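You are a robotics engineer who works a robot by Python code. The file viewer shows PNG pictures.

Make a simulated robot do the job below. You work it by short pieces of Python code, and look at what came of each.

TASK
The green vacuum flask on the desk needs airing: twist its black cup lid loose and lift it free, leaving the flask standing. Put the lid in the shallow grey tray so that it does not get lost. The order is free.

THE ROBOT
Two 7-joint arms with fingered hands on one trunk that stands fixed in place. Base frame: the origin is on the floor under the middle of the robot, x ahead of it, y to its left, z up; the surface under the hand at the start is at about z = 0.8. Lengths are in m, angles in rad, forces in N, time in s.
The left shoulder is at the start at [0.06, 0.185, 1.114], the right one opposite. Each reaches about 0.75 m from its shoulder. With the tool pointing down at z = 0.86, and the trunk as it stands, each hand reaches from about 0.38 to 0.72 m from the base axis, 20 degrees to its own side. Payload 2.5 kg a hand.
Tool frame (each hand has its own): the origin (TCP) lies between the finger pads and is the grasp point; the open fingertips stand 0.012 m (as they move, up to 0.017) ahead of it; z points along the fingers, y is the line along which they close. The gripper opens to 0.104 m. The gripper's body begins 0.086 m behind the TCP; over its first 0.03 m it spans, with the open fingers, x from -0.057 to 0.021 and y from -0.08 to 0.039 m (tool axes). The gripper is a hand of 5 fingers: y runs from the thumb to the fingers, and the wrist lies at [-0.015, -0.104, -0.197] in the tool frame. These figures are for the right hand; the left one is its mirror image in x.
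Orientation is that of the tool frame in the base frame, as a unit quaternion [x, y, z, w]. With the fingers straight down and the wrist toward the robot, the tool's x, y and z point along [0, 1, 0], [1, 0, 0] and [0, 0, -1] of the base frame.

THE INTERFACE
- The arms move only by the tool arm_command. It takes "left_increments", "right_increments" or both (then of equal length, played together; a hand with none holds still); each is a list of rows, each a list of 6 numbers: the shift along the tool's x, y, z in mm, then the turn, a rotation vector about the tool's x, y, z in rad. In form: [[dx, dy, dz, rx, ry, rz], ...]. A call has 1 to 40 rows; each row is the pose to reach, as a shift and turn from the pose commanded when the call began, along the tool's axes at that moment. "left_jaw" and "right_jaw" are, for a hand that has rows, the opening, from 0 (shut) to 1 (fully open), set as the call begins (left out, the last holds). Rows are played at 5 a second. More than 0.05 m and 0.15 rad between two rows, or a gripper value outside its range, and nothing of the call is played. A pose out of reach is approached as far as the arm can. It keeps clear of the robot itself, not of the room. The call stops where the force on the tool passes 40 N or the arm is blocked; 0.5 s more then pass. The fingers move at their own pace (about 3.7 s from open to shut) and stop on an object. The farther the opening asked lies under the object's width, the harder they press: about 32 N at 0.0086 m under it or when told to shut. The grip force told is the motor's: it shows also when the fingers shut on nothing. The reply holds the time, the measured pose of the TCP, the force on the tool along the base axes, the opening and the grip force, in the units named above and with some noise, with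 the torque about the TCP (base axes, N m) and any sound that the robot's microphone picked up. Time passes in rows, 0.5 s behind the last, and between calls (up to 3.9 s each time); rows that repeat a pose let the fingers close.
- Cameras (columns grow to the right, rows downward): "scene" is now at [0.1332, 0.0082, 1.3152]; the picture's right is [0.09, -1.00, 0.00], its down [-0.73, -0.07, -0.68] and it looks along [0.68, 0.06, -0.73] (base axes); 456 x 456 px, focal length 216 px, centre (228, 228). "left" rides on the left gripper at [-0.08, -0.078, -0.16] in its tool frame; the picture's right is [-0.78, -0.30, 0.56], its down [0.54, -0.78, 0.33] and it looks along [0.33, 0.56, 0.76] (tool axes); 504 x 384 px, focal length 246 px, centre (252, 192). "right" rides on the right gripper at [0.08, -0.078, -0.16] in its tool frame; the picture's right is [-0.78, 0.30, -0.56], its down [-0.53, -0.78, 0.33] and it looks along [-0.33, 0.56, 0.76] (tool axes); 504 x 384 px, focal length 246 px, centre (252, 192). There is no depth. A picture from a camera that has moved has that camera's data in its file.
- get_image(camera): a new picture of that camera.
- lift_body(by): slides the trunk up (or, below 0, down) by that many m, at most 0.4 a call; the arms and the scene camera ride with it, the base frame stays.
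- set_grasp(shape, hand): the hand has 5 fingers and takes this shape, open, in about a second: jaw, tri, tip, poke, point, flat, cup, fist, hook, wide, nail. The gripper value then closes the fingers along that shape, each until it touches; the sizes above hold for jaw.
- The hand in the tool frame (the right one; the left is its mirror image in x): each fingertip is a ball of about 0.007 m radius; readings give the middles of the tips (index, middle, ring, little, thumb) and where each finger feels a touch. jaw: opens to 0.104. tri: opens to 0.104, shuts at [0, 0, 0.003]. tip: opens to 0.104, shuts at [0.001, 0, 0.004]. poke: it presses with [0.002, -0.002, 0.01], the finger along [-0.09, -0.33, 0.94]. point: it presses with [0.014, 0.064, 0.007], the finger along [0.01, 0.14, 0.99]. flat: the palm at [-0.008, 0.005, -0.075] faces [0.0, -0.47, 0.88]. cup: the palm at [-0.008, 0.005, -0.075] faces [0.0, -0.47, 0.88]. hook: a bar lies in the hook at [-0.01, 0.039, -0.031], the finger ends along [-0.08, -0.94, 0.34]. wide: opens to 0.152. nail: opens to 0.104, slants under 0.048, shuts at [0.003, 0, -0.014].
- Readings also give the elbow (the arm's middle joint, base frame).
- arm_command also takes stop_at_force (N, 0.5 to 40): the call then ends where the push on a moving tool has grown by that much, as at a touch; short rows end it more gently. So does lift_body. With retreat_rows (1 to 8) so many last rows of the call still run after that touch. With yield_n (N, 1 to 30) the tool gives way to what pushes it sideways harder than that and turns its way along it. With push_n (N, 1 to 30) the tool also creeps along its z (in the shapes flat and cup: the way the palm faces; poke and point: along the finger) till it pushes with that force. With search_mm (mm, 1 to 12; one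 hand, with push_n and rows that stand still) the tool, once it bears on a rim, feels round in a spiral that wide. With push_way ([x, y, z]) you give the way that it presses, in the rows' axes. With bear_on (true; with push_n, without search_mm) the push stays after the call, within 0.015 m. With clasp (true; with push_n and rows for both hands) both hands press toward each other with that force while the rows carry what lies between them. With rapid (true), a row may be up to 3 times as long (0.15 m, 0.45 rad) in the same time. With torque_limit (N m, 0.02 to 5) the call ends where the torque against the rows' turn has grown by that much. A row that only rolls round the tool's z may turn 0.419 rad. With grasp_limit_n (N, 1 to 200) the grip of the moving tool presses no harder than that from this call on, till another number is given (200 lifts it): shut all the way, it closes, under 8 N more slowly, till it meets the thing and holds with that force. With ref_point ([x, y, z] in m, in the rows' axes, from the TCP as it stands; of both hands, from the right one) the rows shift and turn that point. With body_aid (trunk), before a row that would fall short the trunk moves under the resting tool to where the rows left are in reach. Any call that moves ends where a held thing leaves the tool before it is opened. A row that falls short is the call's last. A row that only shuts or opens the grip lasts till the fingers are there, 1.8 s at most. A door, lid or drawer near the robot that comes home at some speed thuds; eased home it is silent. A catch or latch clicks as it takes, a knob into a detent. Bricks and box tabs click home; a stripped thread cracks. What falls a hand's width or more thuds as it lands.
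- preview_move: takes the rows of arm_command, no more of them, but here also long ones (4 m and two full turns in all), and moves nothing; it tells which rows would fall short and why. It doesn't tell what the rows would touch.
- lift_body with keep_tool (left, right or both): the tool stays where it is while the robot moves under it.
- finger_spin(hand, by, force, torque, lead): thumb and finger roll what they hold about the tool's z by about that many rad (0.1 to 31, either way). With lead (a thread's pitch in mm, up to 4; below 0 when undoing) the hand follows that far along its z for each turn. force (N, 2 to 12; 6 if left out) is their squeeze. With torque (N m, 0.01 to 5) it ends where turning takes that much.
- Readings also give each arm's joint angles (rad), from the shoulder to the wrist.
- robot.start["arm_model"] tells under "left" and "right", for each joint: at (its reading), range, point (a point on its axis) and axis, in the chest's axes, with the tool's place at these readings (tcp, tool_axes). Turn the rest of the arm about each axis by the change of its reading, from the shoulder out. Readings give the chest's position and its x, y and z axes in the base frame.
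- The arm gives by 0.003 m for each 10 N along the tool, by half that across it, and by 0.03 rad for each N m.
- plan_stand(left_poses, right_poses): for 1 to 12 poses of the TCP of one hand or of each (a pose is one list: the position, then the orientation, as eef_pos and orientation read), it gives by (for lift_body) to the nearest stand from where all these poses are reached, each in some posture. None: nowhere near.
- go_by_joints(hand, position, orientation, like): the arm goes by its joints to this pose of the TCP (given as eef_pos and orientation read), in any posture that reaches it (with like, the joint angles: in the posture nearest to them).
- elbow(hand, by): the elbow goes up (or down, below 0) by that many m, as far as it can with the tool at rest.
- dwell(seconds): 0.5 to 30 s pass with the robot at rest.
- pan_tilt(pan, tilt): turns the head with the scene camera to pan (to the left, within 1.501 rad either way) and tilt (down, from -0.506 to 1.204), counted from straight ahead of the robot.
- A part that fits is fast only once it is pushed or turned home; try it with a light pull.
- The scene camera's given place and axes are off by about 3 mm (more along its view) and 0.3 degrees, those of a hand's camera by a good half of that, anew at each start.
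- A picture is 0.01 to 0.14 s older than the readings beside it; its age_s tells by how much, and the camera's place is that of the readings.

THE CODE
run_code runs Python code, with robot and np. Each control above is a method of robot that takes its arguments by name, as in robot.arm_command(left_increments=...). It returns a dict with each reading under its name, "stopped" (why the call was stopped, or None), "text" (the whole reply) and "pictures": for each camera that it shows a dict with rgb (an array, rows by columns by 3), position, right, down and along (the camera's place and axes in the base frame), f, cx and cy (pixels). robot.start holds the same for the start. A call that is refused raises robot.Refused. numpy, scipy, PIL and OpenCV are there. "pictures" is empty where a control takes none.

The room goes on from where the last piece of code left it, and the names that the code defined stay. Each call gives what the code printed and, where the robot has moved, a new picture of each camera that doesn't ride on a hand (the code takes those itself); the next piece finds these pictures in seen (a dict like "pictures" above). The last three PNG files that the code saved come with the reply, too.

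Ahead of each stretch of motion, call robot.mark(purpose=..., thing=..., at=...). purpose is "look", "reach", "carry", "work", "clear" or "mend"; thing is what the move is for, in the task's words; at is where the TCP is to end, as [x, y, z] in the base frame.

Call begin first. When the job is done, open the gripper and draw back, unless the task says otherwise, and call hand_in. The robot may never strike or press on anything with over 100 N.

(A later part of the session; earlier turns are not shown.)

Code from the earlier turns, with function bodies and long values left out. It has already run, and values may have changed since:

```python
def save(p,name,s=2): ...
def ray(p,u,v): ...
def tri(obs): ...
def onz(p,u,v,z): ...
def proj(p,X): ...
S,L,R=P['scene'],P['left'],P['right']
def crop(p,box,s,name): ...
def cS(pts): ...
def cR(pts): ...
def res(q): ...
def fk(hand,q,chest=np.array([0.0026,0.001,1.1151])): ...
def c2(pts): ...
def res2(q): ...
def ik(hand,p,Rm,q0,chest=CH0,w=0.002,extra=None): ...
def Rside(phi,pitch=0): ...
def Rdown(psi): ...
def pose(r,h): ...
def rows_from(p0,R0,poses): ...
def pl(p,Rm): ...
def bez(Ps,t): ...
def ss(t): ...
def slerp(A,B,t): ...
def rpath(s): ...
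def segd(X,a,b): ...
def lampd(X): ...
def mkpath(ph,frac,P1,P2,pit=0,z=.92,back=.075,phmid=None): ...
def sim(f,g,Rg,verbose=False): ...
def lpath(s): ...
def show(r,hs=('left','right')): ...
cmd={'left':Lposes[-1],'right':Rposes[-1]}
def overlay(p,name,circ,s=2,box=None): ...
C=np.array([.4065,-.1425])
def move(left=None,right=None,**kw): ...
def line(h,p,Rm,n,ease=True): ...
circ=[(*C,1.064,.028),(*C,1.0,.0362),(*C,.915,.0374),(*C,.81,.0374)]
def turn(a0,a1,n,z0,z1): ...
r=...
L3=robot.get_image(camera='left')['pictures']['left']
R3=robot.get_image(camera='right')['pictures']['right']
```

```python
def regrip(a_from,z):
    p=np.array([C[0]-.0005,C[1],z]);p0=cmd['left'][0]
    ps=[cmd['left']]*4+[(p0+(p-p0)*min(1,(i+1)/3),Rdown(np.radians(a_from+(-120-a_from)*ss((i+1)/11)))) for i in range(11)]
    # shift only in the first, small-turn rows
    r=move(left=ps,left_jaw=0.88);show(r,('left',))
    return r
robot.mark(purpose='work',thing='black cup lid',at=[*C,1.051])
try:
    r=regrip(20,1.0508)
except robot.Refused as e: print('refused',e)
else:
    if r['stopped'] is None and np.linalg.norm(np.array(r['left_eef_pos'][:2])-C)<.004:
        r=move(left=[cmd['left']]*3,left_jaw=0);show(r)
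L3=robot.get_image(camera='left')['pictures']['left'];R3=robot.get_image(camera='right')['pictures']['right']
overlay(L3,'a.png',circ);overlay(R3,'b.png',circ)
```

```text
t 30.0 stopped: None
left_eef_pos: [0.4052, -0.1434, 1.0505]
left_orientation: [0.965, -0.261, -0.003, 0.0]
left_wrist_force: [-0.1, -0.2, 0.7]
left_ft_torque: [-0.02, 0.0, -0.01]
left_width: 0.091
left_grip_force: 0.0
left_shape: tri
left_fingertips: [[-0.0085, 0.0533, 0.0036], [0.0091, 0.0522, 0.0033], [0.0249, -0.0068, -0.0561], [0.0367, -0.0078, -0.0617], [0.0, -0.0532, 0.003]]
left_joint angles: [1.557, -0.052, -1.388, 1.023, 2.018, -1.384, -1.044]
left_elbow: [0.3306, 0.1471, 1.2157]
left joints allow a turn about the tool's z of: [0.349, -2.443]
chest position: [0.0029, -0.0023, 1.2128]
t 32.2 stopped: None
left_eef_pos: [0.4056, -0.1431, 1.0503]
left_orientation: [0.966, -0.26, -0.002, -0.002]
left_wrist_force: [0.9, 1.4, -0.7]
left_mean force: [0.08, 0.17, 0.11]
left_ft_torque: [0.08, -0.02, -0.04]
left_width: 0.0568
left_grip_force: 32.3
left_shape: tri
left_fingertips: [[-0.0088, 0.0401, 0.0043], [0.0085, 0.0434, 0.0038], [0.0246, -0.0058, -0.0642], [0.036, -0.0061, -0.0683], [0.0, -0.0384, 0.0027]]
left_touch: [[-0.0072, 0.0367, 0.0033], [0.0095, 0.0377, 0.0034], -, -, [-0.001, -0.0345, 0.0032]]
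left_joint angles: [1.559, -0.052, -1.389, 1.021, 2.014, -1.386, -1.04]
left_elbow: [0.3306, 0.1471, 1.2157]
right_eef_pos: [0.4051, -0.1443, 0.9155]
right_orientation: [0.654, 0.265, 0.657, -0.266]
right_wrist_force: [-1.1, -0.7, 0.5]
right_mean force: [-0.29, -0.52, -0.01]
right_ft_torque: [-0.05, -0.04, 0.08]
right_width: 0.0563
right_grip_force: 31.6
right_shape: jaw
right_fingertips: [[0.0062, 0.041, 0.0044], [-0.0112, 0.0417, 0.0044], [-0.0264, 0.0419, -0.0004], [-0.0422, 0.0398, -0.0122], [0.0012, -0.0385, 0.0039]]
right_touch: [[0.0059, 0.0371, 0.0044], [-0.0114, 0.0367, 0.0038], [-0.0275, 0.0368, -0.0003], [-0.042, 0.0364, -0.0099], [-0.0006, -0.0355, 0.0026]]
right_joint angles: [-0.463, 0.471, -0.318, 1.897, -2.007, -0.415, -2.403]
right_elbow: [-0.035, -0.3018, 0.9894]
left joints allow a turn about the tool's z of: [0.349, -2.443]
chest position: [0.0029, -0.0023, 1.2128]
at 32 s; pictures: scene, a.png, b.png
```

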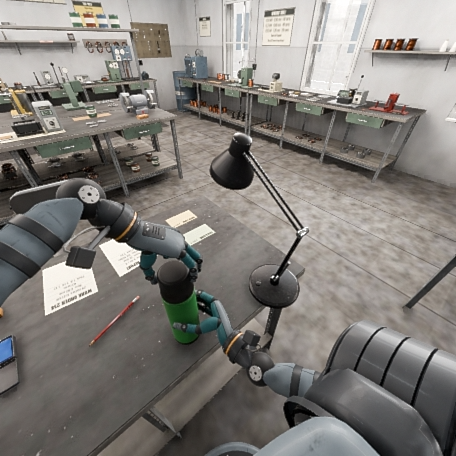

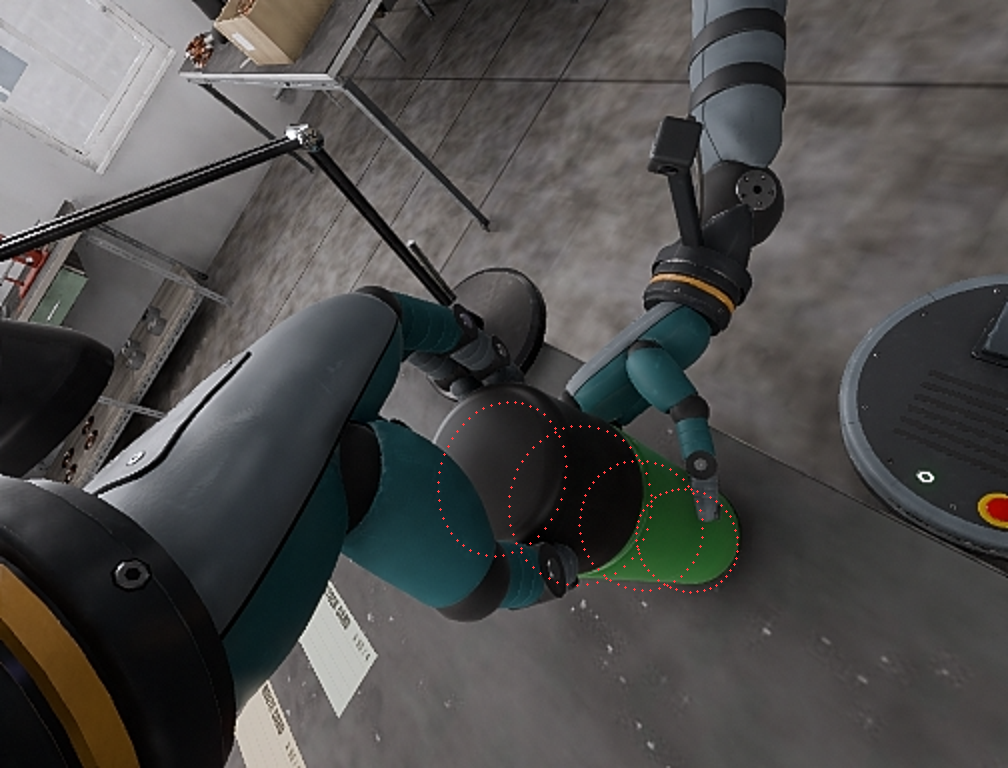

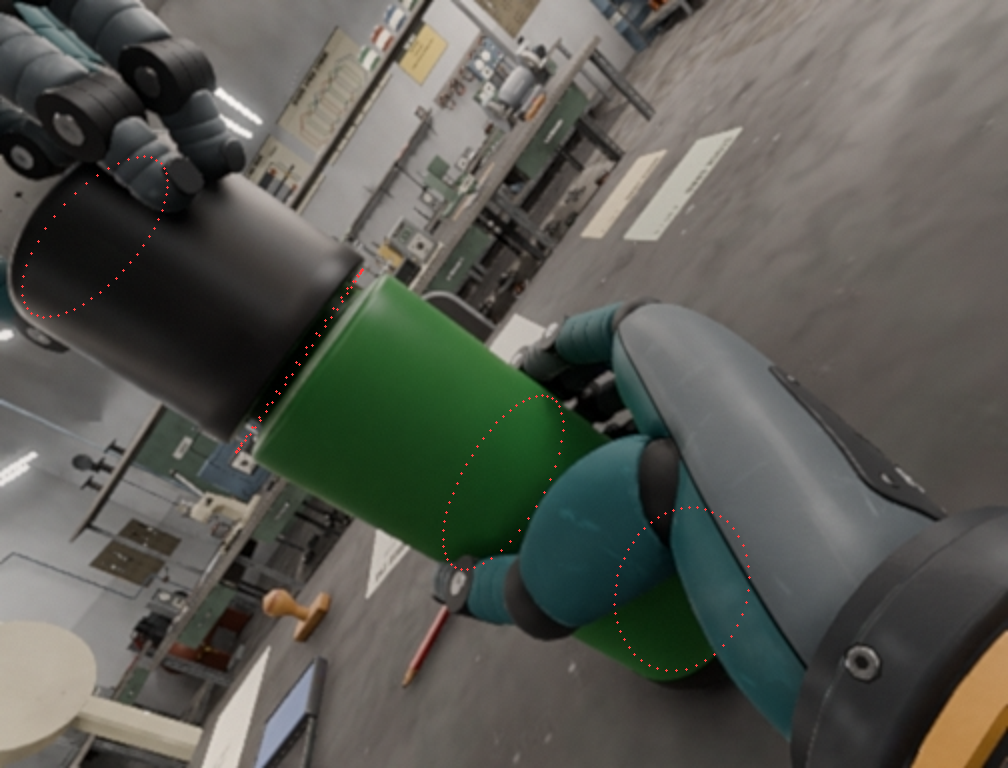

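```python
robot.mark(purpose='work',thing='black cup lid',at=[*C,1.053])
p0=cmd['left'][0].copy();n=12
ps=[]
for i in range(n):
    t=(i+1)/n;Rm=Rdown(np.radians(-120+143*t))
    ps.append((p0+.002*(Rdown(np.radians(-120))[:,1]-Rm[:,1])+np.array([.001,.0015,.0015])*t,Rm))
r=move(left=ps,torque_limit=1.2);show(r)
R3=robot.get_image(camera='right')['pictures']['right'];overlay(R3,'a.png',circ)
if r['stopped'] is None:
    zs=cmd['left'][0].copy()
    r=move(left=[(zs+[0,0,d],cmd['left'][1]) for d in (.001,.002,.003,.0045,.006,.008,.012)],stop_at_force=4);show(r)
R3=robot.get_image(camera='right')['pictures']['right'];overlay(R3,'b.png',circ)
```

```text
t 35.1 stopped: None
left_eef_pos: [0.4045, -0.1444, 1.0522]
left_orientation: [0.55, 0.835, -0.002, -0.001]
left_wrist_force: [2.2, -2.6, 0.1]
left_ft_torque: [-0.05, 0.07, -0.1]
left_width: 0.0561
left_grip_force: 31.9
left_shape: tri
left_fingertips: [[-0.0088, 0.0401, 0.0043], [0.0093, 0.0426, 0.0038], [0.0248, -0.005, -0.0648], [0.0371, -0.0055, -0.0703], [-0.0005, -0.0378, 0.0027]]
left_touch: [[-0.0083, 0.0368, 0.0043], [0.0092, 0.0382, 0.0036], -, -, [-0.0007, -0.0335, 0.0023]]
left_joint angles: [1.782, -0.302, -1.623, 1.381, 1.223, -1.799, 2.03]
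left_elbow: [0.3052, 0.0885, 1.2653]
right_eef_pos: [0.4045, -0.1439, 0.9167]
right_orientation: [0.654, 0.268, 0.656, -0.264]
right_wrist_force: [-3.5, 2.0, 0.7]
right_ft_torque: [-0.33, -0.3, 0.14]
right_width: 0.0563
right_grip_force: 32.4
right_shape: jaw
right_fingertips: [[0.0073, 0.0412, 0.0043], [-0.0099, 0.0414, 0.0039], [-0.0264, 0.0419, -0.0004], [-0.0425, 0.0412, -0.0122], [-0.0008, -0.0399, 0.0024]]
right_touch: [[0.0058, 0.0375, 0.0038], [-0.01, 0.0376, 0.0038], [-0.0269, 0.0381, 0.0005], [-0.0425, 0.0375, -0.0103], [-0.0002, -0.0364, 0.0028]]
right_joint angles: [-0.459, 0.471, -0.323, 1.895, -2.014, -0.419, -2.407]
right_elbow: [-0.0301, -0.301, 0.9914]
left joints allow a turn about the tool's z of: [2.793, 0.0]
chest position: [0.0033, -0.0025, 1.2143]
t 36.3 stopped: stopped in row 4 (left hand): the force on the tool changed by as much as was asked; the commanded pose now lies on the row's line, as far along as the tool got
left_eef_pos: [0.4045, -0.1443, 1.0521]
left_orientation: [0.551, 0.835, -0.002, -0.002]
left_wrist_force: [0.5, -2.5, -1.2]
left_ft_torque: [-0.03, 0.07, -0.06]
left_width: 0.0563
left_grip_force: 31.8
left_shape: tri
left_fingertips: [[-0.0088, 0.0401, 0.0043], [0.0093, 0.0426, 0.0038], [0.0248, -0.005, -0.0648], [0.0371, -0.0055, -0.0703], [-0.0005, -0.0378, 0.0027]]
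left_touch: [[-0.008, 0.037, 0.0037], [0.0089, 0.0386, 0.0042], -, -, [-0.001, -0.0338, 0.0037]]
left_joint angles: [1.782, -0.302, -1.623, 1.382, 1.222, -1.801, 2.028]
left_elbow: [0.3063, 0.0811, 1.2673]
right_eef_pos: [0.4035, -0.142, 0.9166]
right_orientation: [0.653, 0.275, 0.657, -0.259]
right_wrist_force: [-1.2, 2.2, 0.1]
right_ft_torque: [-0.33, -0.28, 0.03]
right_width: 0.0566
right_grip_force: 31.7
right_shape: jaw
right_fingertips: [[0.0063, 0.0408, 0.004], [-0.0105, 0.0405, 0.0046], [-0.0275, 0.0413, 0.0], [-0.0419, 0.0397, -0.0115], [0.0005, -0.0407, 0.0033]]
right_touch: [[0.0057, 0.0369, 0.0047], [-0.0111, 0.0372, 0.0048], [-0.0276, 0.0373, 0.0002], [-0.0422, 0.0359, -0.0104], [0.0005, -0.0356, 0.0032]]
right_joint angles: [-0.457, 0.476, -0.332, 1.892, -2.026, -0.429, -2.407]
right_elbow: [-0.0306, -0.3032, 0.987]
left joints allow a turn about the tool's z of: [2.793, 0.0]
chest position: [0.0045, -0.0026, 1.2141]
stopped in row 4 (left hand): the force on the tool changed by as much as was asked; the commanded pose now lies on the row's line, as far along as the tool got
at 36 s; pictures: scene, a.png, b.png
```

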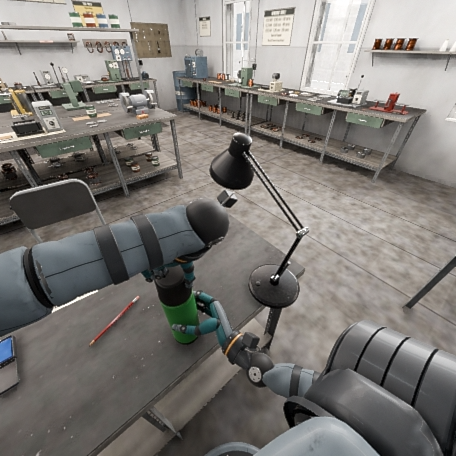

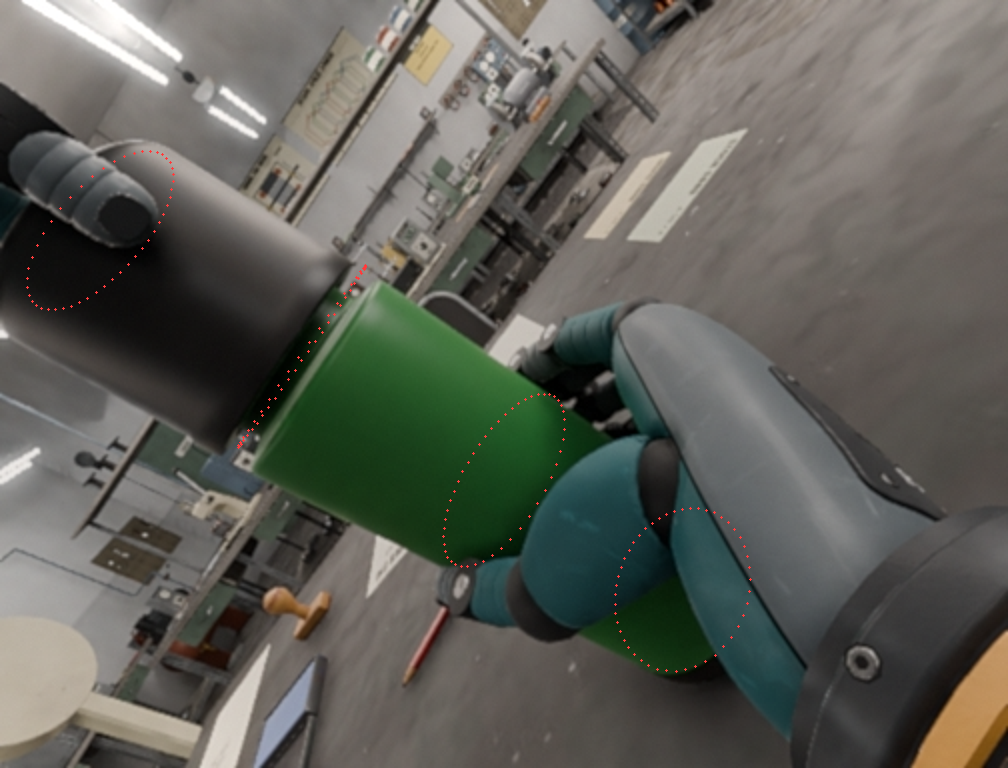

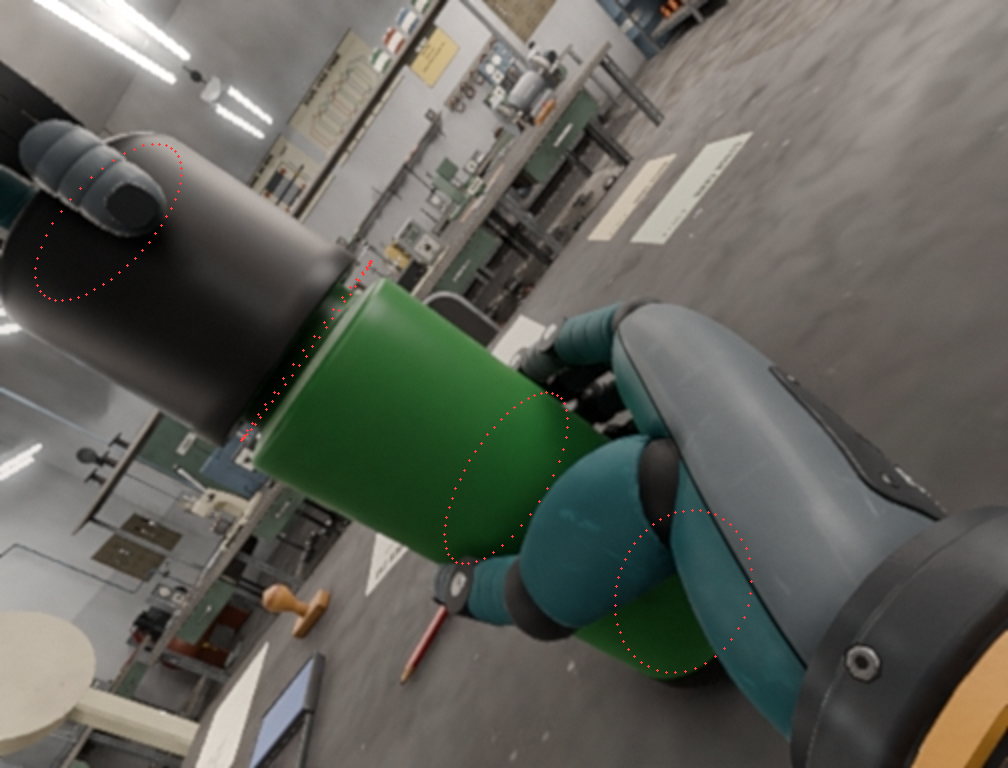

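```python
C=np.array([.4062,-.1443])
cmd['left']=(cmd['left'][0],Rdown(np.radians(23)))
robot.mark(purpose='work',thing='black cup lid',at=[*C,1.054])
r=regrip(23,1.052)
assert r['stopped'] is None and np.linalg.norm(np.array(r['left_eef_pos'][:2])-C)<.004
r=move(left=[cmd['left']]*3,left_jaw=0);show(r)
def stroke(r,a1=22):
    ft=np.array(r['left_fingertips']);off=((ft[0,1]+ft[1,1])/2+.001+ft[4,1])/2;print('offset',off)
    p0=cmd['left'][0].copy();n=12;ps=[]
    for i in range(n):
        t=(i+1)/n;Rm=Rdown(np.radians(-120+(a1+120)*t))
        ps.append((p0+off*(Rdown(np.radians(-120))[:,1]-Rm[:,1])+np.array([0,0,.0015])*t,Rm))
    return move(left=ps,torque_limit=1.2)
r=stroke(r);show(r)
R3=robot.get_image(camera='right')['pictures']['right'];overlay(R3,'a.png',circ)
if r['stopped'] is None:
    zs=cmd['left'][0].copy()
    r=move(left=[(zs+[0,0,d],cmd['left'][1]) for d in (.001,.002,.003,.0045,.006,.009,.014)],stop_at_force=4);show(r)
R3=robot.get_image(camera='right')['pictures']['right'];overlay(R3,'b.png',circ)
```

```text
t 40.8 stopped: None
left_eef_pos: [0.4058, -0.1443, 1.0516]
left_orientation: [0.965, -0.261, -0.001, 0.002]
left_wrist_force: [0.2, 0.5, -0.4]
left_ft_torque: [0.01, -0.01, 0.01]
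left_width: 0.0928
left_grip_force: 0.0
left_shape: tri
left_fingertips: [[-0.0089, 0.0531, 0.003], [0.008, 0.0533, 0.0044], [0.0254, -0.0072, -0.0551], [0.0368, -0.0077, -0.0623], [-0.0006, -0.0547, 0.003]]
left_joint angles: [1.55, -0.049, -1.375, 1.028, 2.007, -1.386, -1.04]
left_elbow: [0.3303, 0.1514, 1.2104]
left joints allow a turn about the tool's z of: [0.349, -2.443]
chest position: [0.0032, -0.0005, 1.2154]
t 43.2 stopped: None
left_eef_pos: [0.4061, -0.1445, 1.0515]
left_orientation: [0.966, -0.258, -0.001, 0.001]
left_wrist_force: [0.0, 0.4, 0.2]
left_mean force: [-0.17, -0.09, 0.12]
left_ft_torque: [0.06, -0.02, 0.01]
left_width: 0.0617
left_grip_force: 31.6
left_shape: tri
left_fingertips: [[-0.0088, 0.0362, 0.0045], [0.0092, 0.0384, 0.0041], [0.0255, -0.0069, -0.0636], [0.0368, -0.0069, -0.0682], [-0.0012, -0.0414, 0.004]]
left_touch: [[-0.0077, 0.0333, 0.0035], [0.0083, 0.0354, 0.0046], -, -, [0.0008, -0.0365, 0.0041]]
left_joint angles: [1.552, -0.051, -1.375, 1.03, 2.004, -1.384, -1.033]
left_elbow: [0.3291, 0.1528, 1.2161]
right_eef_pos: [0.4048, -0.143, 0.917]
right_orientation: [0.653, 0.269, 0.657, -0.263]
right_wrist_force: [-0.3, 1.2, -0.2]
right_mean force: [-0.59, 1.35, -0.1]
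right_ft_torque: [0.04, 0.03, -0.01]
right_width: 0.0559
right_grip_force: 32.0
right_shape: jaw
right_fingertips: [[0.0063, 0.0408, 0.004], [-0.0105, 0.0405, 0.0046], [-0.0272, 0.0408, 0.0], [-0.0419, 0.0397, -0.0115], [0.0005, -0.0407, 0.0033]]
right_touch: [[0.006, 0.0366, 0.0041], [-0.0108, 0.0369, 0.0041], [-0.0271, 0.0361, -0.0004], [-0.0423, 0.0354, -0.0103], [-0.0009, -0.0357, 0.003]]
right_joint angles: [-0.459, 0.476, -0.326, 1.892, -2.016, -0.424, -2.402]
right_elbow: [-0.0303, -0.3036, 0.9895]
left joints allow a turn about the tool's z of: [0.349, -2.443]
chest position: [0.0035, -0.0007, 1.2154]
offset -0.0015499999999999993
t 46.1 stopped: None
left_eef_pos: [0.4087, -0.1436, 1.0538]
left_orientation: [0.558, 0.83, 0.002, 0.002]
left_wrist_force: [-0.6, -2.2, 1.2]
left_ft_torque: [-0.05, 0.06, -0.01]
left_width: 0.0616
left_grip_force: 32.3
left_shape: tri
left_fingertips: [[-0.0088, 0.0362, 0.0045], [0.0092, 0.0384, 0.0041], [0.0255, -0.0039, -0.0656], [0.037, -0.0063, -0.0706], [-0.0012, -0.0414, 0.004]]
left_touch: [[-0.0082, 0.0326, 0.0039], [0.0087, 0.0346, 0.0043], -, -, [0.0001, -0.0369, 0.004]]
left_joint angles: [1.773, -0.288, -1.614, 1.393, 1.197, -1.801, 2.007]
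left_elbow: [0.3088, 0.0882, 1.2644]
right_eef_pos: [0.4043, -0.1425, 0.917]
right_orientation: [0.653, 0.271, 0.656, -0.263]
right_wrist_force: [-1.3, 1.8, 0.2]
right_ft_torque: [-0.04, 0.04, 0.08]
right_width: 0.0557
right_grip_force: 32.1
right_shape: jaw
right_fingertips: [[0.0063, 0.0408, 0.004], [-0.0105, 0.0405, 0.0046], [-0.0281, 0.0405, -0.0003], [-0.0419, 0.0397, -0.0115], [-0.0014, -0.0402, 0.0027]]
right_touch: [[0.0057, 0.0373, 0.0042], [-0.011, 0.0377, 0.0036], [-0.0276, 0.0373, 0.0], [-0.0426, 0.0364, -0.0106], [-0.001, -0.035, 0.0028]]
right_joint angles: [-0.457, 0.473, -0.325, 1.894, -2.016, -0.419, -2.409]
right_elbow: [-0.0323, -0.3024, 0.9872]
left joints allow a turn about the tool's z of: [2.793, -0.175]
chest position: [0.0015, -0.003, 1.2151]
t 47.8 stopped: None
left_eef_pos: [0.4082, -0.1418, 1.0676]
left_orientation: [0.559, 0.829, 0.002, 0.002]
left_wrist_force: [0.3, -1.4, -2.3]
left_ft_torque: [0.01, 0.01, -0.04]
left_width: 0.0616
left_grip_force: 31.9
left_shape: tri
left_fingertips: [[-0.0088, 0.0362, 0.0045], [0.0082, 0.0391, 0.004], [0.0255, -0.0039, -0.0656], [0.037, -0.0063, -0.0706], [-0.0012, -0.0414, 0.004]]
left_touch: [[-0.0082, 0.0333, 0.0039], [0.0066, 0.0341, 0.0044], -, -, [0.0005, -0.0372, 0.0039]]
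left_joint angles: [1.799, -0.284, -1.587, 1.389, 1.211, -1.822, 1.986]
left_elbow: [0.3082, 0.0919, 1.2698]
right_eef_pos: [0.4043, -0.1428, 0.9167]
right_orientation: [0.653, 0.272, 0.657, -0.262]
right_wrist_force: [-1.3, 1.6, 0.1]
right_ft_torque: [-0.17, -0.06, 0.05]
right_width: 0.0557
right_grip_force: 32.0
right_shape: jaw
right_fingertips: [[0.0063, 0.0408, 0.004], [-0.0105, 0.0405, 0.0046], [-0.0266, 0.0412, -0.0001], [-0.0419, 0.0397, -0.0115], [-0.0014, -0.0402, 0.0027]]
right_touch: [[0.0059, 0.0371, 0.0035], [-0.0111, 0.037, 0.0045], [-0.0269, 0.0367, 0.0002], [-0.0421, 0.0359, -0.0095], [-0.0008, -0.0344, 0.0037]]
right_joint angles: [-0.459, 0.475, -0.325, 1.894, -2.018, -0.424, -2.407]
right_elbow: [-0.0286, -0.3037, 0.9872]
left joints allow a turn about the tool's z of: [2.793, -0.175]
chest position: [0.002, -0.003, 1.2151]
at 48 s; pictures: scene, a.png, b.png
```

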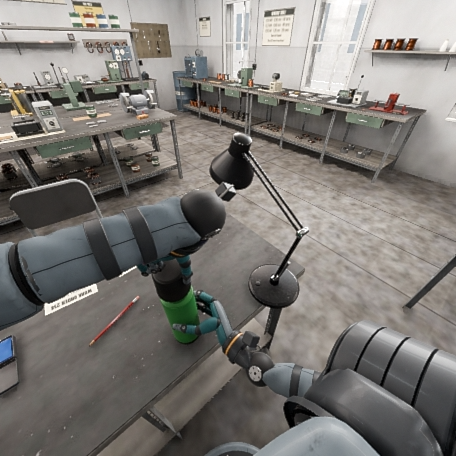

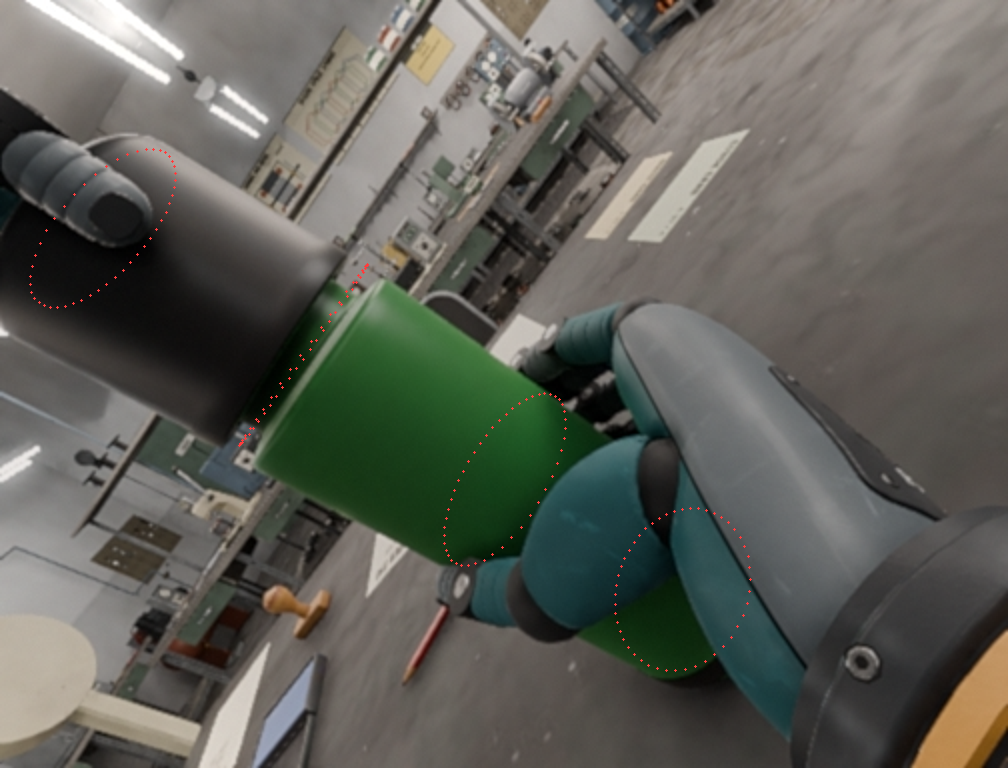

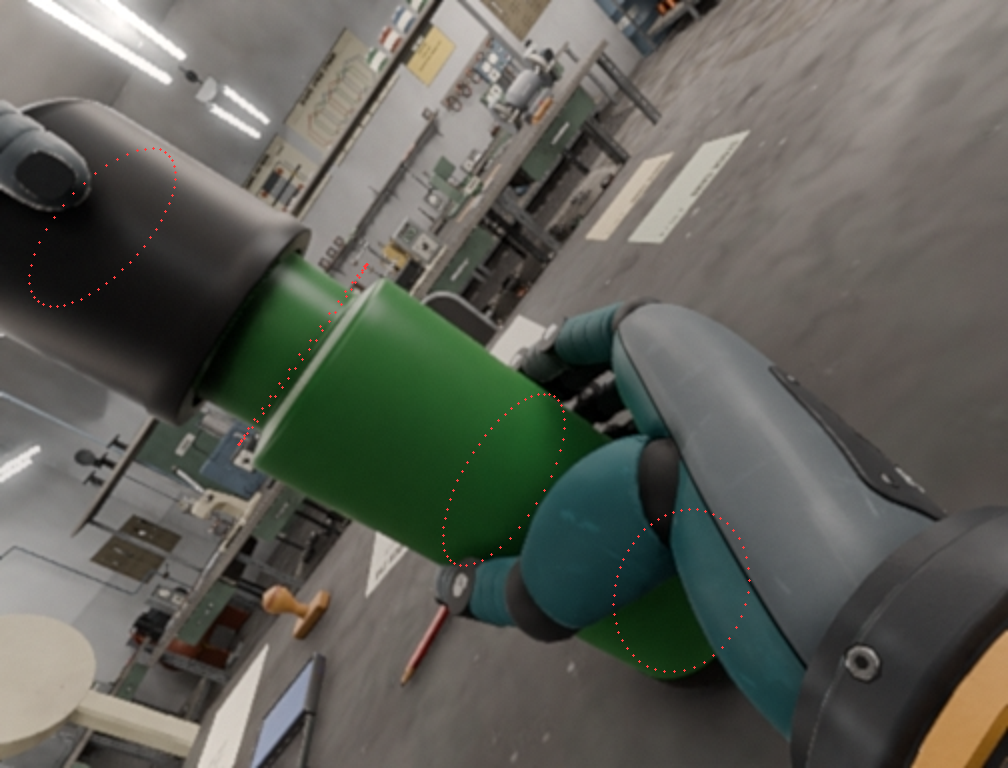

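```python
p0,R0=cmd['left']
ps=[(p0+[0,-.001*min(1,(i+1)/2),.01*(i+1)],R0) for i in range(6)]
pv=robot.preview_move(left_increments=rows_from(p0,R0,ps));print(pv['text'])
assert 'every row' in pv['text']
robot.mark(purpose='carry',thing='black cup lid',at=ps[-1][0].tolist())
r=move(left=ps,stop_at_force=7);show(r)
L3=robot.get_image(camera='left')['pictures']['left'];R3=robot.get_image(camera='right')['pictures']['right']
save(L3,'a.png');save(R3,'b.png')
```

```text
every row is in reach
left fingertips at the last pose, as now bent (base frame): [[0.446, -0.138, 1.124], [0.441, -0.122, 1.124], [0.395, -0.122, 1.194], [0.389, -0.112, 1.199], [0.37, -0.16, 1.125]]
t 50.6 stopped: None
left_eef_pos: [0.4082, -0.1439, 1.1284]
left_orientation: [0.559, 0.829, 0.002, 0.001]
left_wrist_force: [-0.7, 0.7, -0.1]
left_ft_torque: [0.0, 0.0, -0.02]
left_width: 0.0616
left_grip_force: 31.7
left_shape: tri
left_fingertips: [[-0.0088, 0.0362, 0.0045], [0.0082, 0.0391, 0.004], [0.0255, -0.0039, -0.0656], [0.037, -0.0063, -0.0706], [0.0001, -0.041, 0.0032]]
left_touch: [[-0.0072, 0.0332, 0.0042], [0.0077, 0.034, 0.0039], -, -, [0.0007, -0.037, 0.0029]]
left_joint angles: [2.014, -0.29, -1.578, 1.307, 1.405, -1.796, 1.909]
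left_elbow: [0.287, 0.0899, 1.3223]
right_eef_pos: [0.4061, -0.1432, 0.9166]
right_orientation: [0.652, 0.271, 0.658, -0.262]
right_wrist_force: [-0.2, -1.0, 0.1]
right_ft_torque: [-0.06, -0.03, 0.04]
right_width: 0.0563
right_grip_force: 32.2
right_shape: jaw
right_fingertips: [[0.0063, 0.0408, 0.004], [-0.0105, 0.0405, 0.0046], [-0.0271, 0.0413, -0.001], [-0.0427, 0.0401, -0.0112], [0.0013, -0.0402, 0.0031]]
right_touch: [[0.0057, 0.0366, 0.0045], [-0.0111, 0.0369, 0.0036], [-0.0277, 0.0362, 0.0002], [-0.0413, 0.037, -0.0108], [0.0002, -0.0352, 0.0025]]
right_joint angles: [-0.459, 0.475, -0.325, 1.894, -2.018, -0.424, -2.407]
right_elbow: [-0.0307, -0.3041, 0.9879]
left joints allow a turn about the tool's z of: [2.793, 0.0]
chest position: [0.0038, -0.0017, 1.2143]
at 51 s; pictures: scene, a.png, b.png
```

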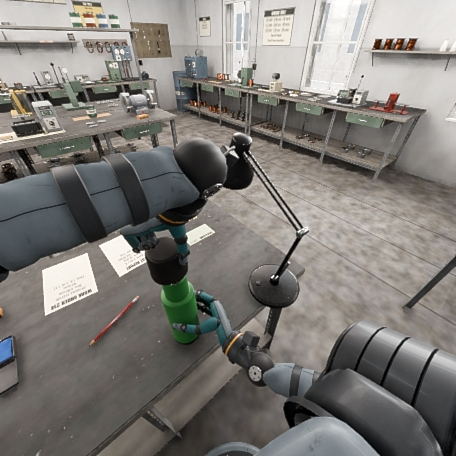

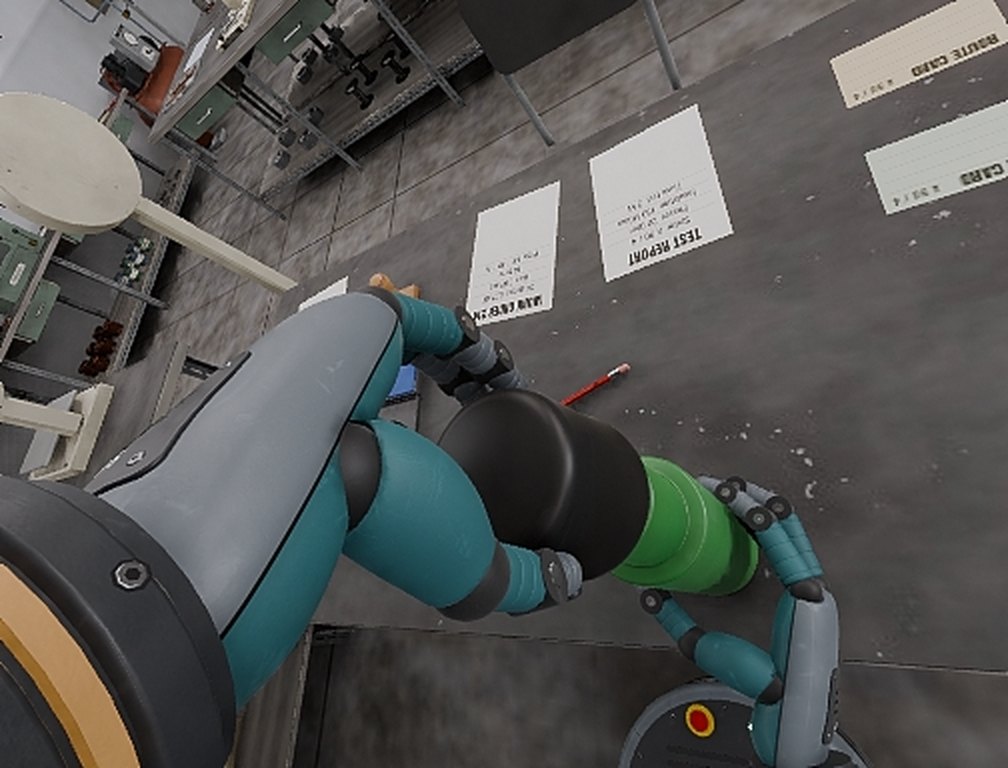

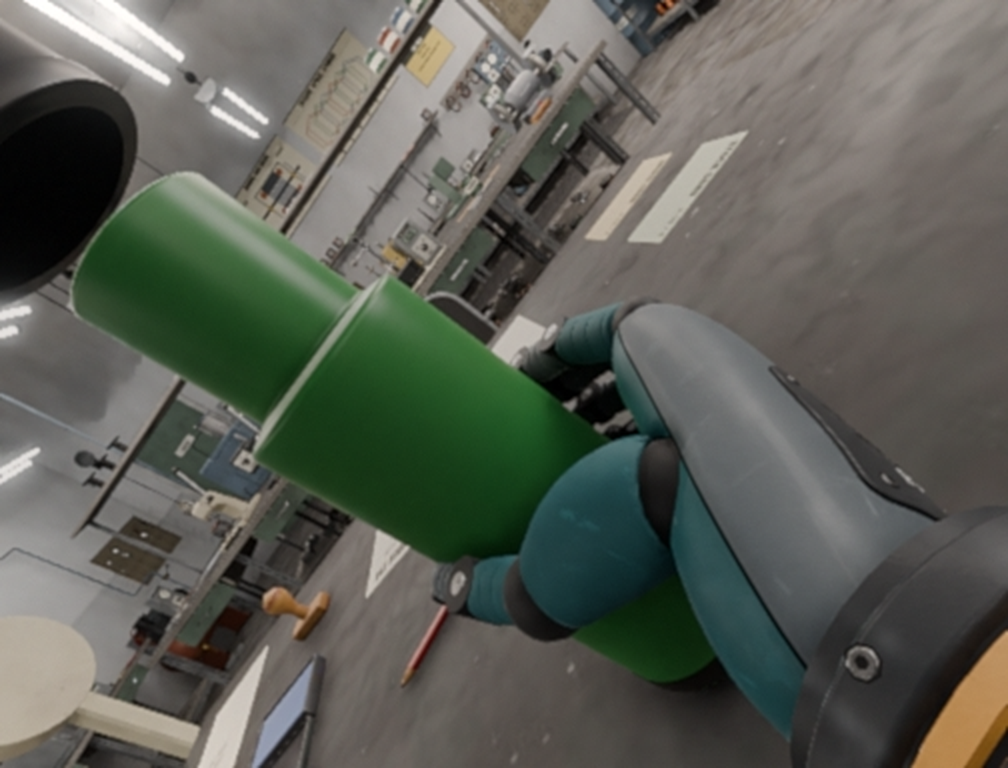

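```python
robot.mark(purpose='look',thing='shallow grey tray',at=r['left_eef_pos'])
r=robot.pan_tilt(pan=0.25,tilt=0.85)
print('scale dial',tri([(S,20/3,175/3),(L,40/2,332/2),(L3,55/2,162/2)]))
p0,R0=cmd['left'];T=np.array([.515,.50,.872]);N=22
Lp=[(bez([p0,[.43,.10,1.14],[.515,.50,1.08],T],ss((i+1)/N)),R0) for i in range(N)]
pr,Rr=cmd['right']
Rp=[(pr-Rr[:,2]*.11*ss((i+1-10)/10),Rr) for i in range(N)]
print(max(np.linalg.norm(a[0]-b[0]) for a,b in zip(Lp,Lp[1:])))
print(np.array([p for p,_ in Lp]).round(3))
print(robot.preview_move(left_increments=rows_from(p0,R0,Lp+[(T-[0,0,.025],R0)]),right_increments=rows_from(pr,Rr,Rp+Rp[-1:]))['text'])
S3=robot.get_image(camera='scene')['pictures']['scene'];overlay(S3,'a.png',[(.515,.5,.806,.036)],3)
```

```text
scale dial (array([1.3076, 1.176 , 1.1488]), [0.0358, 0.0176, 0.0272])
0.05808051877290953
[[ 0.408 -0.139  1.128]
 [ 0.41  -0.126  1.128]
 [ 0.412 -0.105  1.129]
 [ 0.415 -0.077  1.129]
 [ 0.42  -0.041  1.128]
 [ 0.425  0.002  1.127]
 [ 0.433  0.051  1.123]
 [ 0.441  0.103  1.117]
 [ 0.45   0.159  1.109]
 [ 0.46   0.215  1.097]
 [ 0.47   0.27   1.082]
 [ 0.479  0.321  1.065]
 [ 0.488  0.367  1.044]
 [ 0.496  0.407  1.021]
 [ 0.502  0.439  0.997]
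 [ 0.507  0.463  0.972]
 [ 0.511  0.481  0.947]
 [ 0.513  0.491  0.923]
 [ 0.514  0.497  0.903]
 [ 0.515  0.499  0.886]
 [ 0.515  0.5    0.876]
 [ 0.515  0.5    0.872]]
every row is in reach
left fingertips at the last pose, as now bent (base frame): [[0.553, 0.505, 0.844], [0.548, 0.522, 0.844], [0.502, 0.521, 0.914], [0.495, 0.532, 0.919], [0.477, 0.484, 0.845]]
right fingertips at the last pose, as now bent (base frame): [[0.358, -0.246, 0.923], [0.358, -0.246, 0.905], [0.355, -0.249, 0.889], [0.346, -0.257, 0.875], [0.3, -0.189, 0.916]]
at 52 s; pictures: scene, a.png
```

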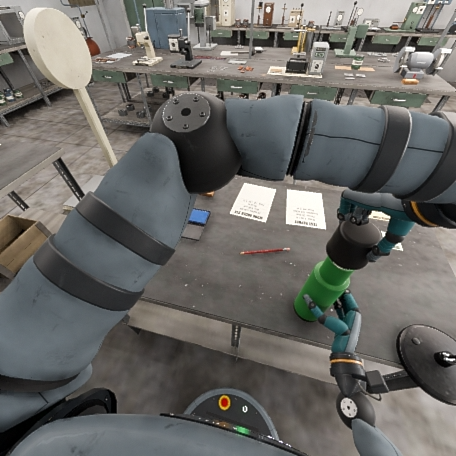

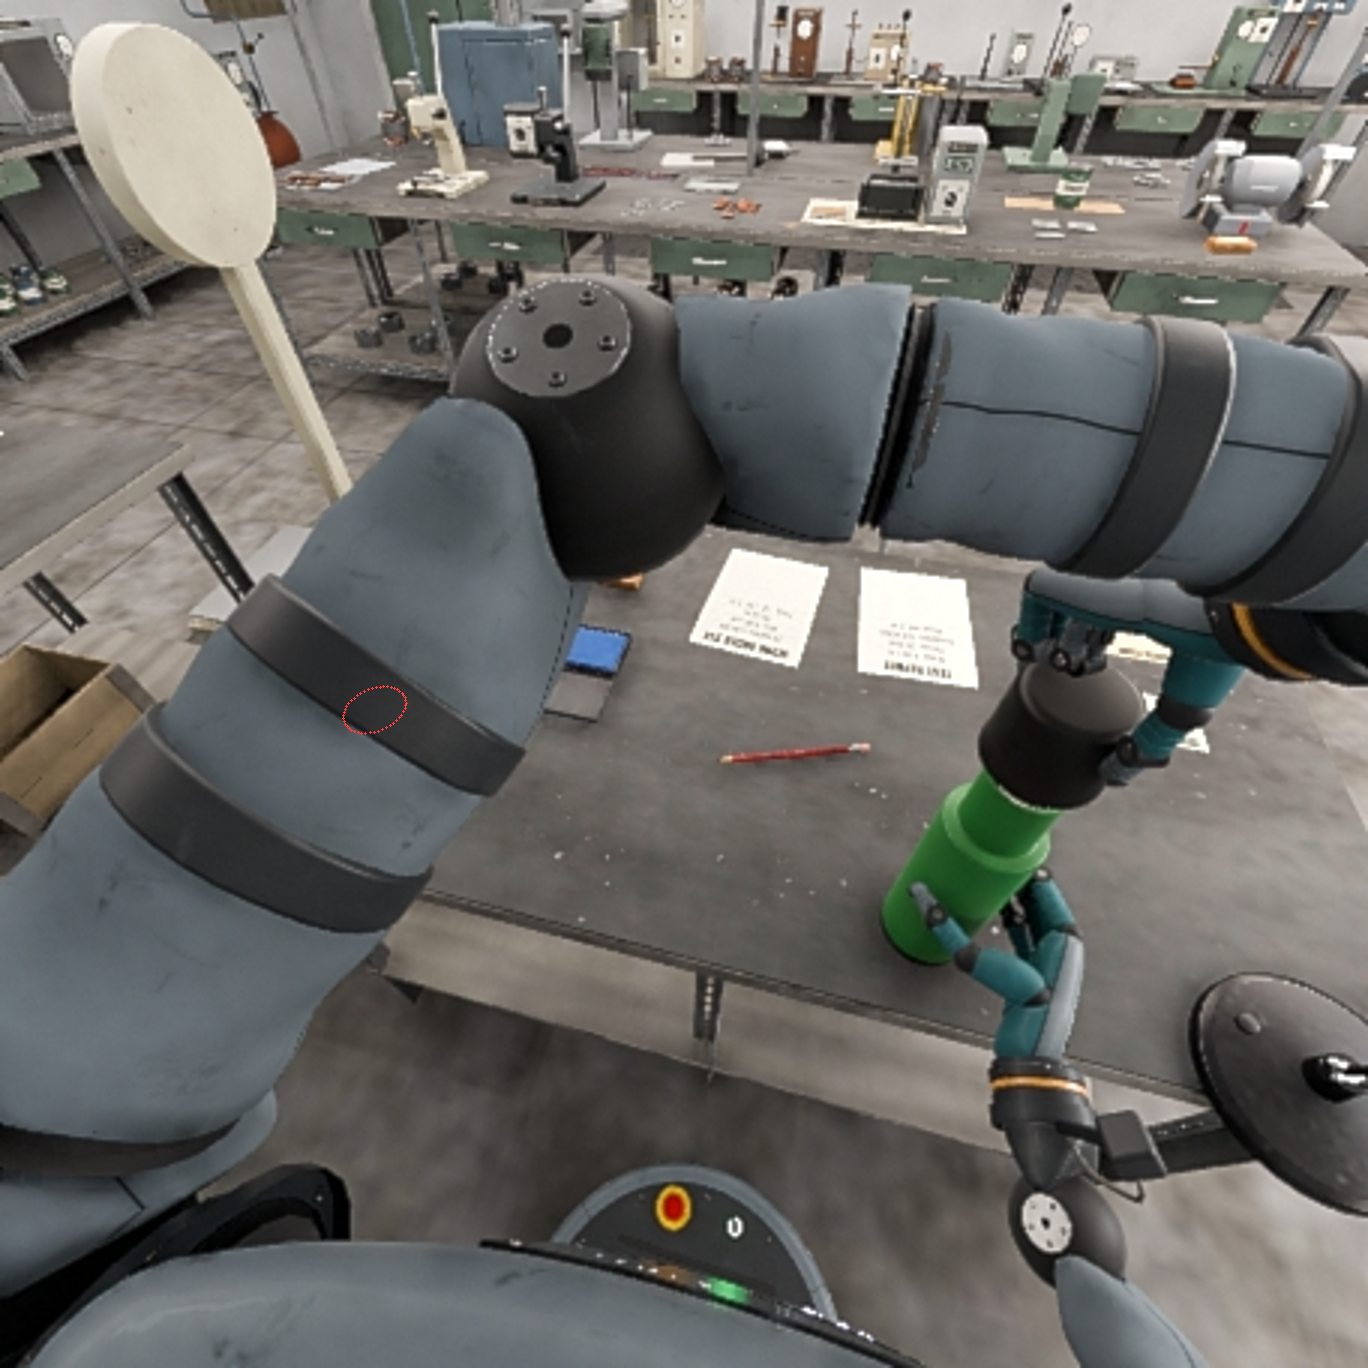

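```python
N=27
Lp=[(bez([p0,[.43,.10,1.14],[.515,.50,1.08],T],ss((i+1)/N)),R0) for i in range(N)]
Rp=[(pr-Rr[:,2]*.11*ss((i+1-10)/11),Rr) for i in range(N)]
robot.mark(purpose='carry',thing='black cup lid',at=[.515,.5,.855])
r=move(left=Lp,right=Rp,right_jaw=1);show(r)
L3=robot.get_image(camera='left')['pictures']['left'];R3=robot.get_image(camera='right')['pictures']['right']
save(L3,'a.png');save(robot.get_image(camera='scene')['pictures']['scene'],'b.png',3)
```

```text
t 58.8 stopped: None
left_eef_pos: [0.5133, 0.4988, 0.8725]
left_orientation: [0.56, 0.828, -0.001, -0.001]
left_wrist_force: [0.4, -0.5, 0.5]
left_ft_torque: [0.0, 0.0, 0.0]
left_width: 0.0594
left_grip_force: 31.8
left_shape: tri
left_fingertips: [[-0.0088, 0.0362, 0.0045], [0.0082, 0.0391, 0.004], [0.0255, -0.0039, -0.0656], [0.037, -0.0063, -0.0706], [-0.0012, -0.0419, 0.0024]]
left_touch: [[-0.0085, 0.0325, 0.004], [0.0076, 0.0355, 0.0038], -, -, [0.0001, -0.0366, 0.0024]]
left_joint angles: [1.407, 1.136, -1.946, 1.035, 1.482, -0.478, 0.471]
left_elbow: [0.1897, 0.4222, 1.1843]
right_eef_pos: [0.3237, -0.2182, 0.9176]
right_orientation: [0.654, 0.271, 0.656, -0.262]
right_wrist_force: [0.2, 0.1, 0.4]
right_ft_torque: [0.03, 0.01, -0.04]
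right_width: 0.0958
right_grip_force: 0.1
right_shape: jaw
right_fingertips: [[0.0066, 0.0547, 0.0038], [-0.0112, 0.0584, 0.0042], [-0.0285, 0.0595, 0.0013], [-0.0431, 0.0563, -0.0186], [0.0001, -0.0591, 0.0009]]
right_joint angles: [-0.787, 0.806, -0.257, 1.925, -2.108, -0.752, -2.077]
right_elbow: [-0.0606, -0.3765, 1.0684]
left joints allow a turn about the tool's z of: [0.0, 0.0]
right joints allow a turn about the tool's z of: [1.047, -1.745]
chest position: [0.0007, 0.0018, 1.2138]
at 60 s; pictures: scene, a.png, b.png
```

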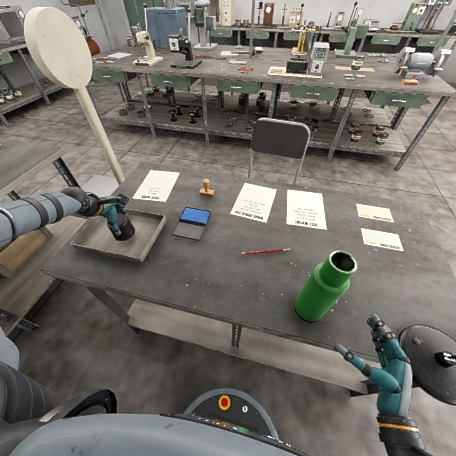

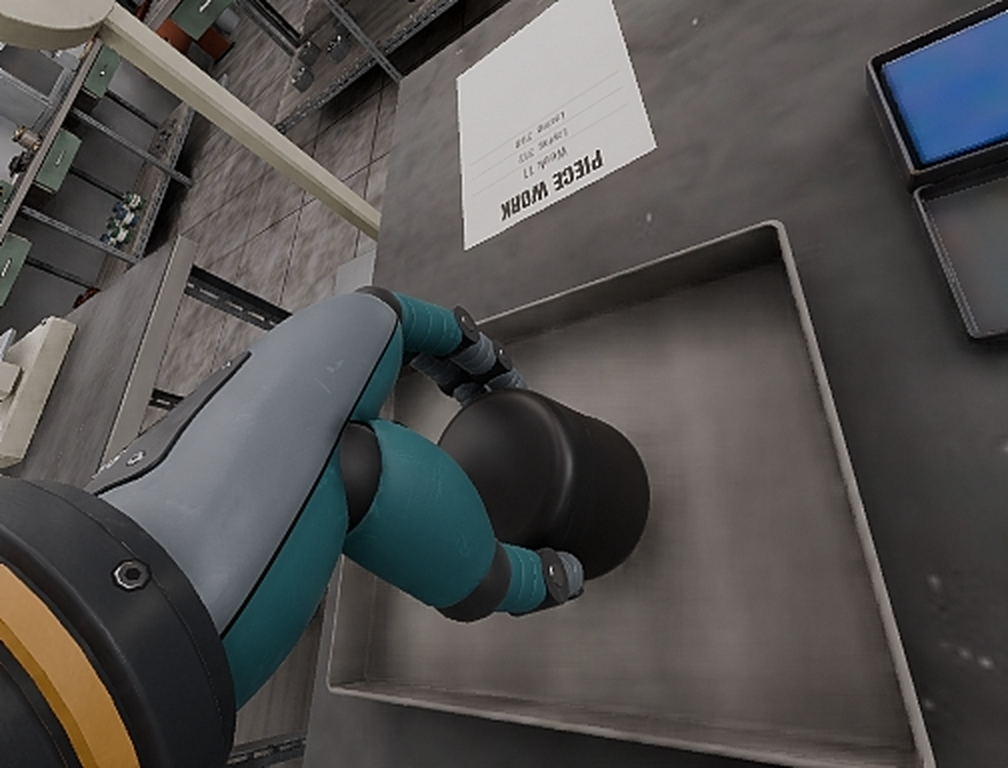

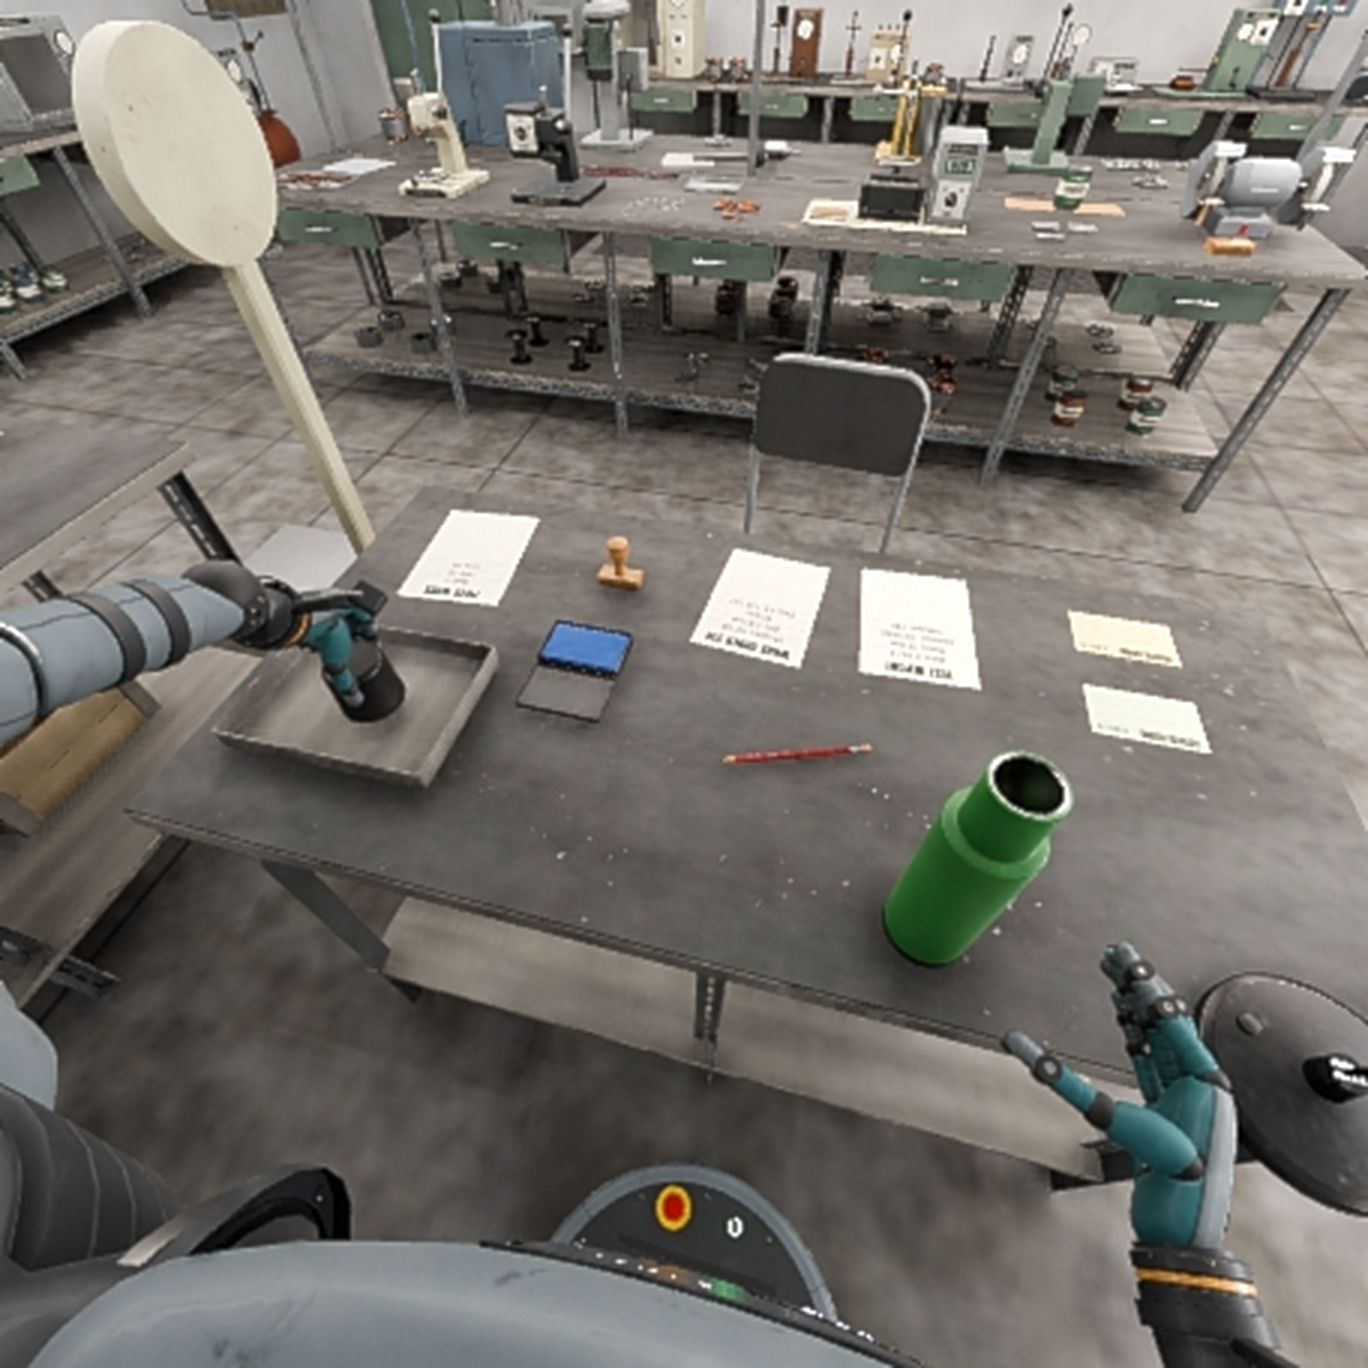

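```python
robot.mark(purpose='carry',thing='black cup lid',at=[.515,.5,.853])
r=move(left=[(T-[0,0,d],R0) for d in (.004,.008,.011,.014,.016,.018,.020,.022,.024,.026,.028,.030)],stop_at_force=3.5);show(r,('left',))
L3=robot.get_image(camera='left')['pictures']['left'];save(L3,'a.png')
```

```text
t 61.9 stopped: stopped in row 9 (left hand): the force on the tool changed by as much as was asked; the commanded pose now lies on the row's line, as far along as the tool got
left_eef_pos: [0.5152, 0.5002, 0.8553]
left_orientation: [0.56, 0.828, -0.001, 0.0]
left_wrist_force: [0.6, 0.1, 0.9]
left_ft_torque: [0.08, -0.03, -0.01]
left_width: 0.0589
left_grip_force: 31.9
left_shape: tri
left_fingertips: [[-0.0087, 0.0372, 0.0042], [0.0088, 0.0383, 0.0031], [0.0255, -0.0039, -0.0656], [0.037, -0.0063, -0.0706], [0.0008, -0.0428, 0.0029]]
left_touch: [[-0.007, 0.033, 0.0042], [0.0086, 0.035, 0.0037], -, -, [0.001, -0.0376, 0.003]]
left_joint angles: [1.342, 1.1, -1.932, 0.976, 1.513, -0.431, 0.45]
left_elbow: [0.1903, 0.4181, 1.1752]
left joints allow a turn about the tool's z of: [0.0, 0.0]
chest position: [0.0007, 0.0016, 1.2137]
stopped in row 9 (left hand): the force on the tool changed by as much as was asked; the commanded pose now lies on the row's line, as far along as the tool got
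at 62 s; pictures: scene, a.png
```

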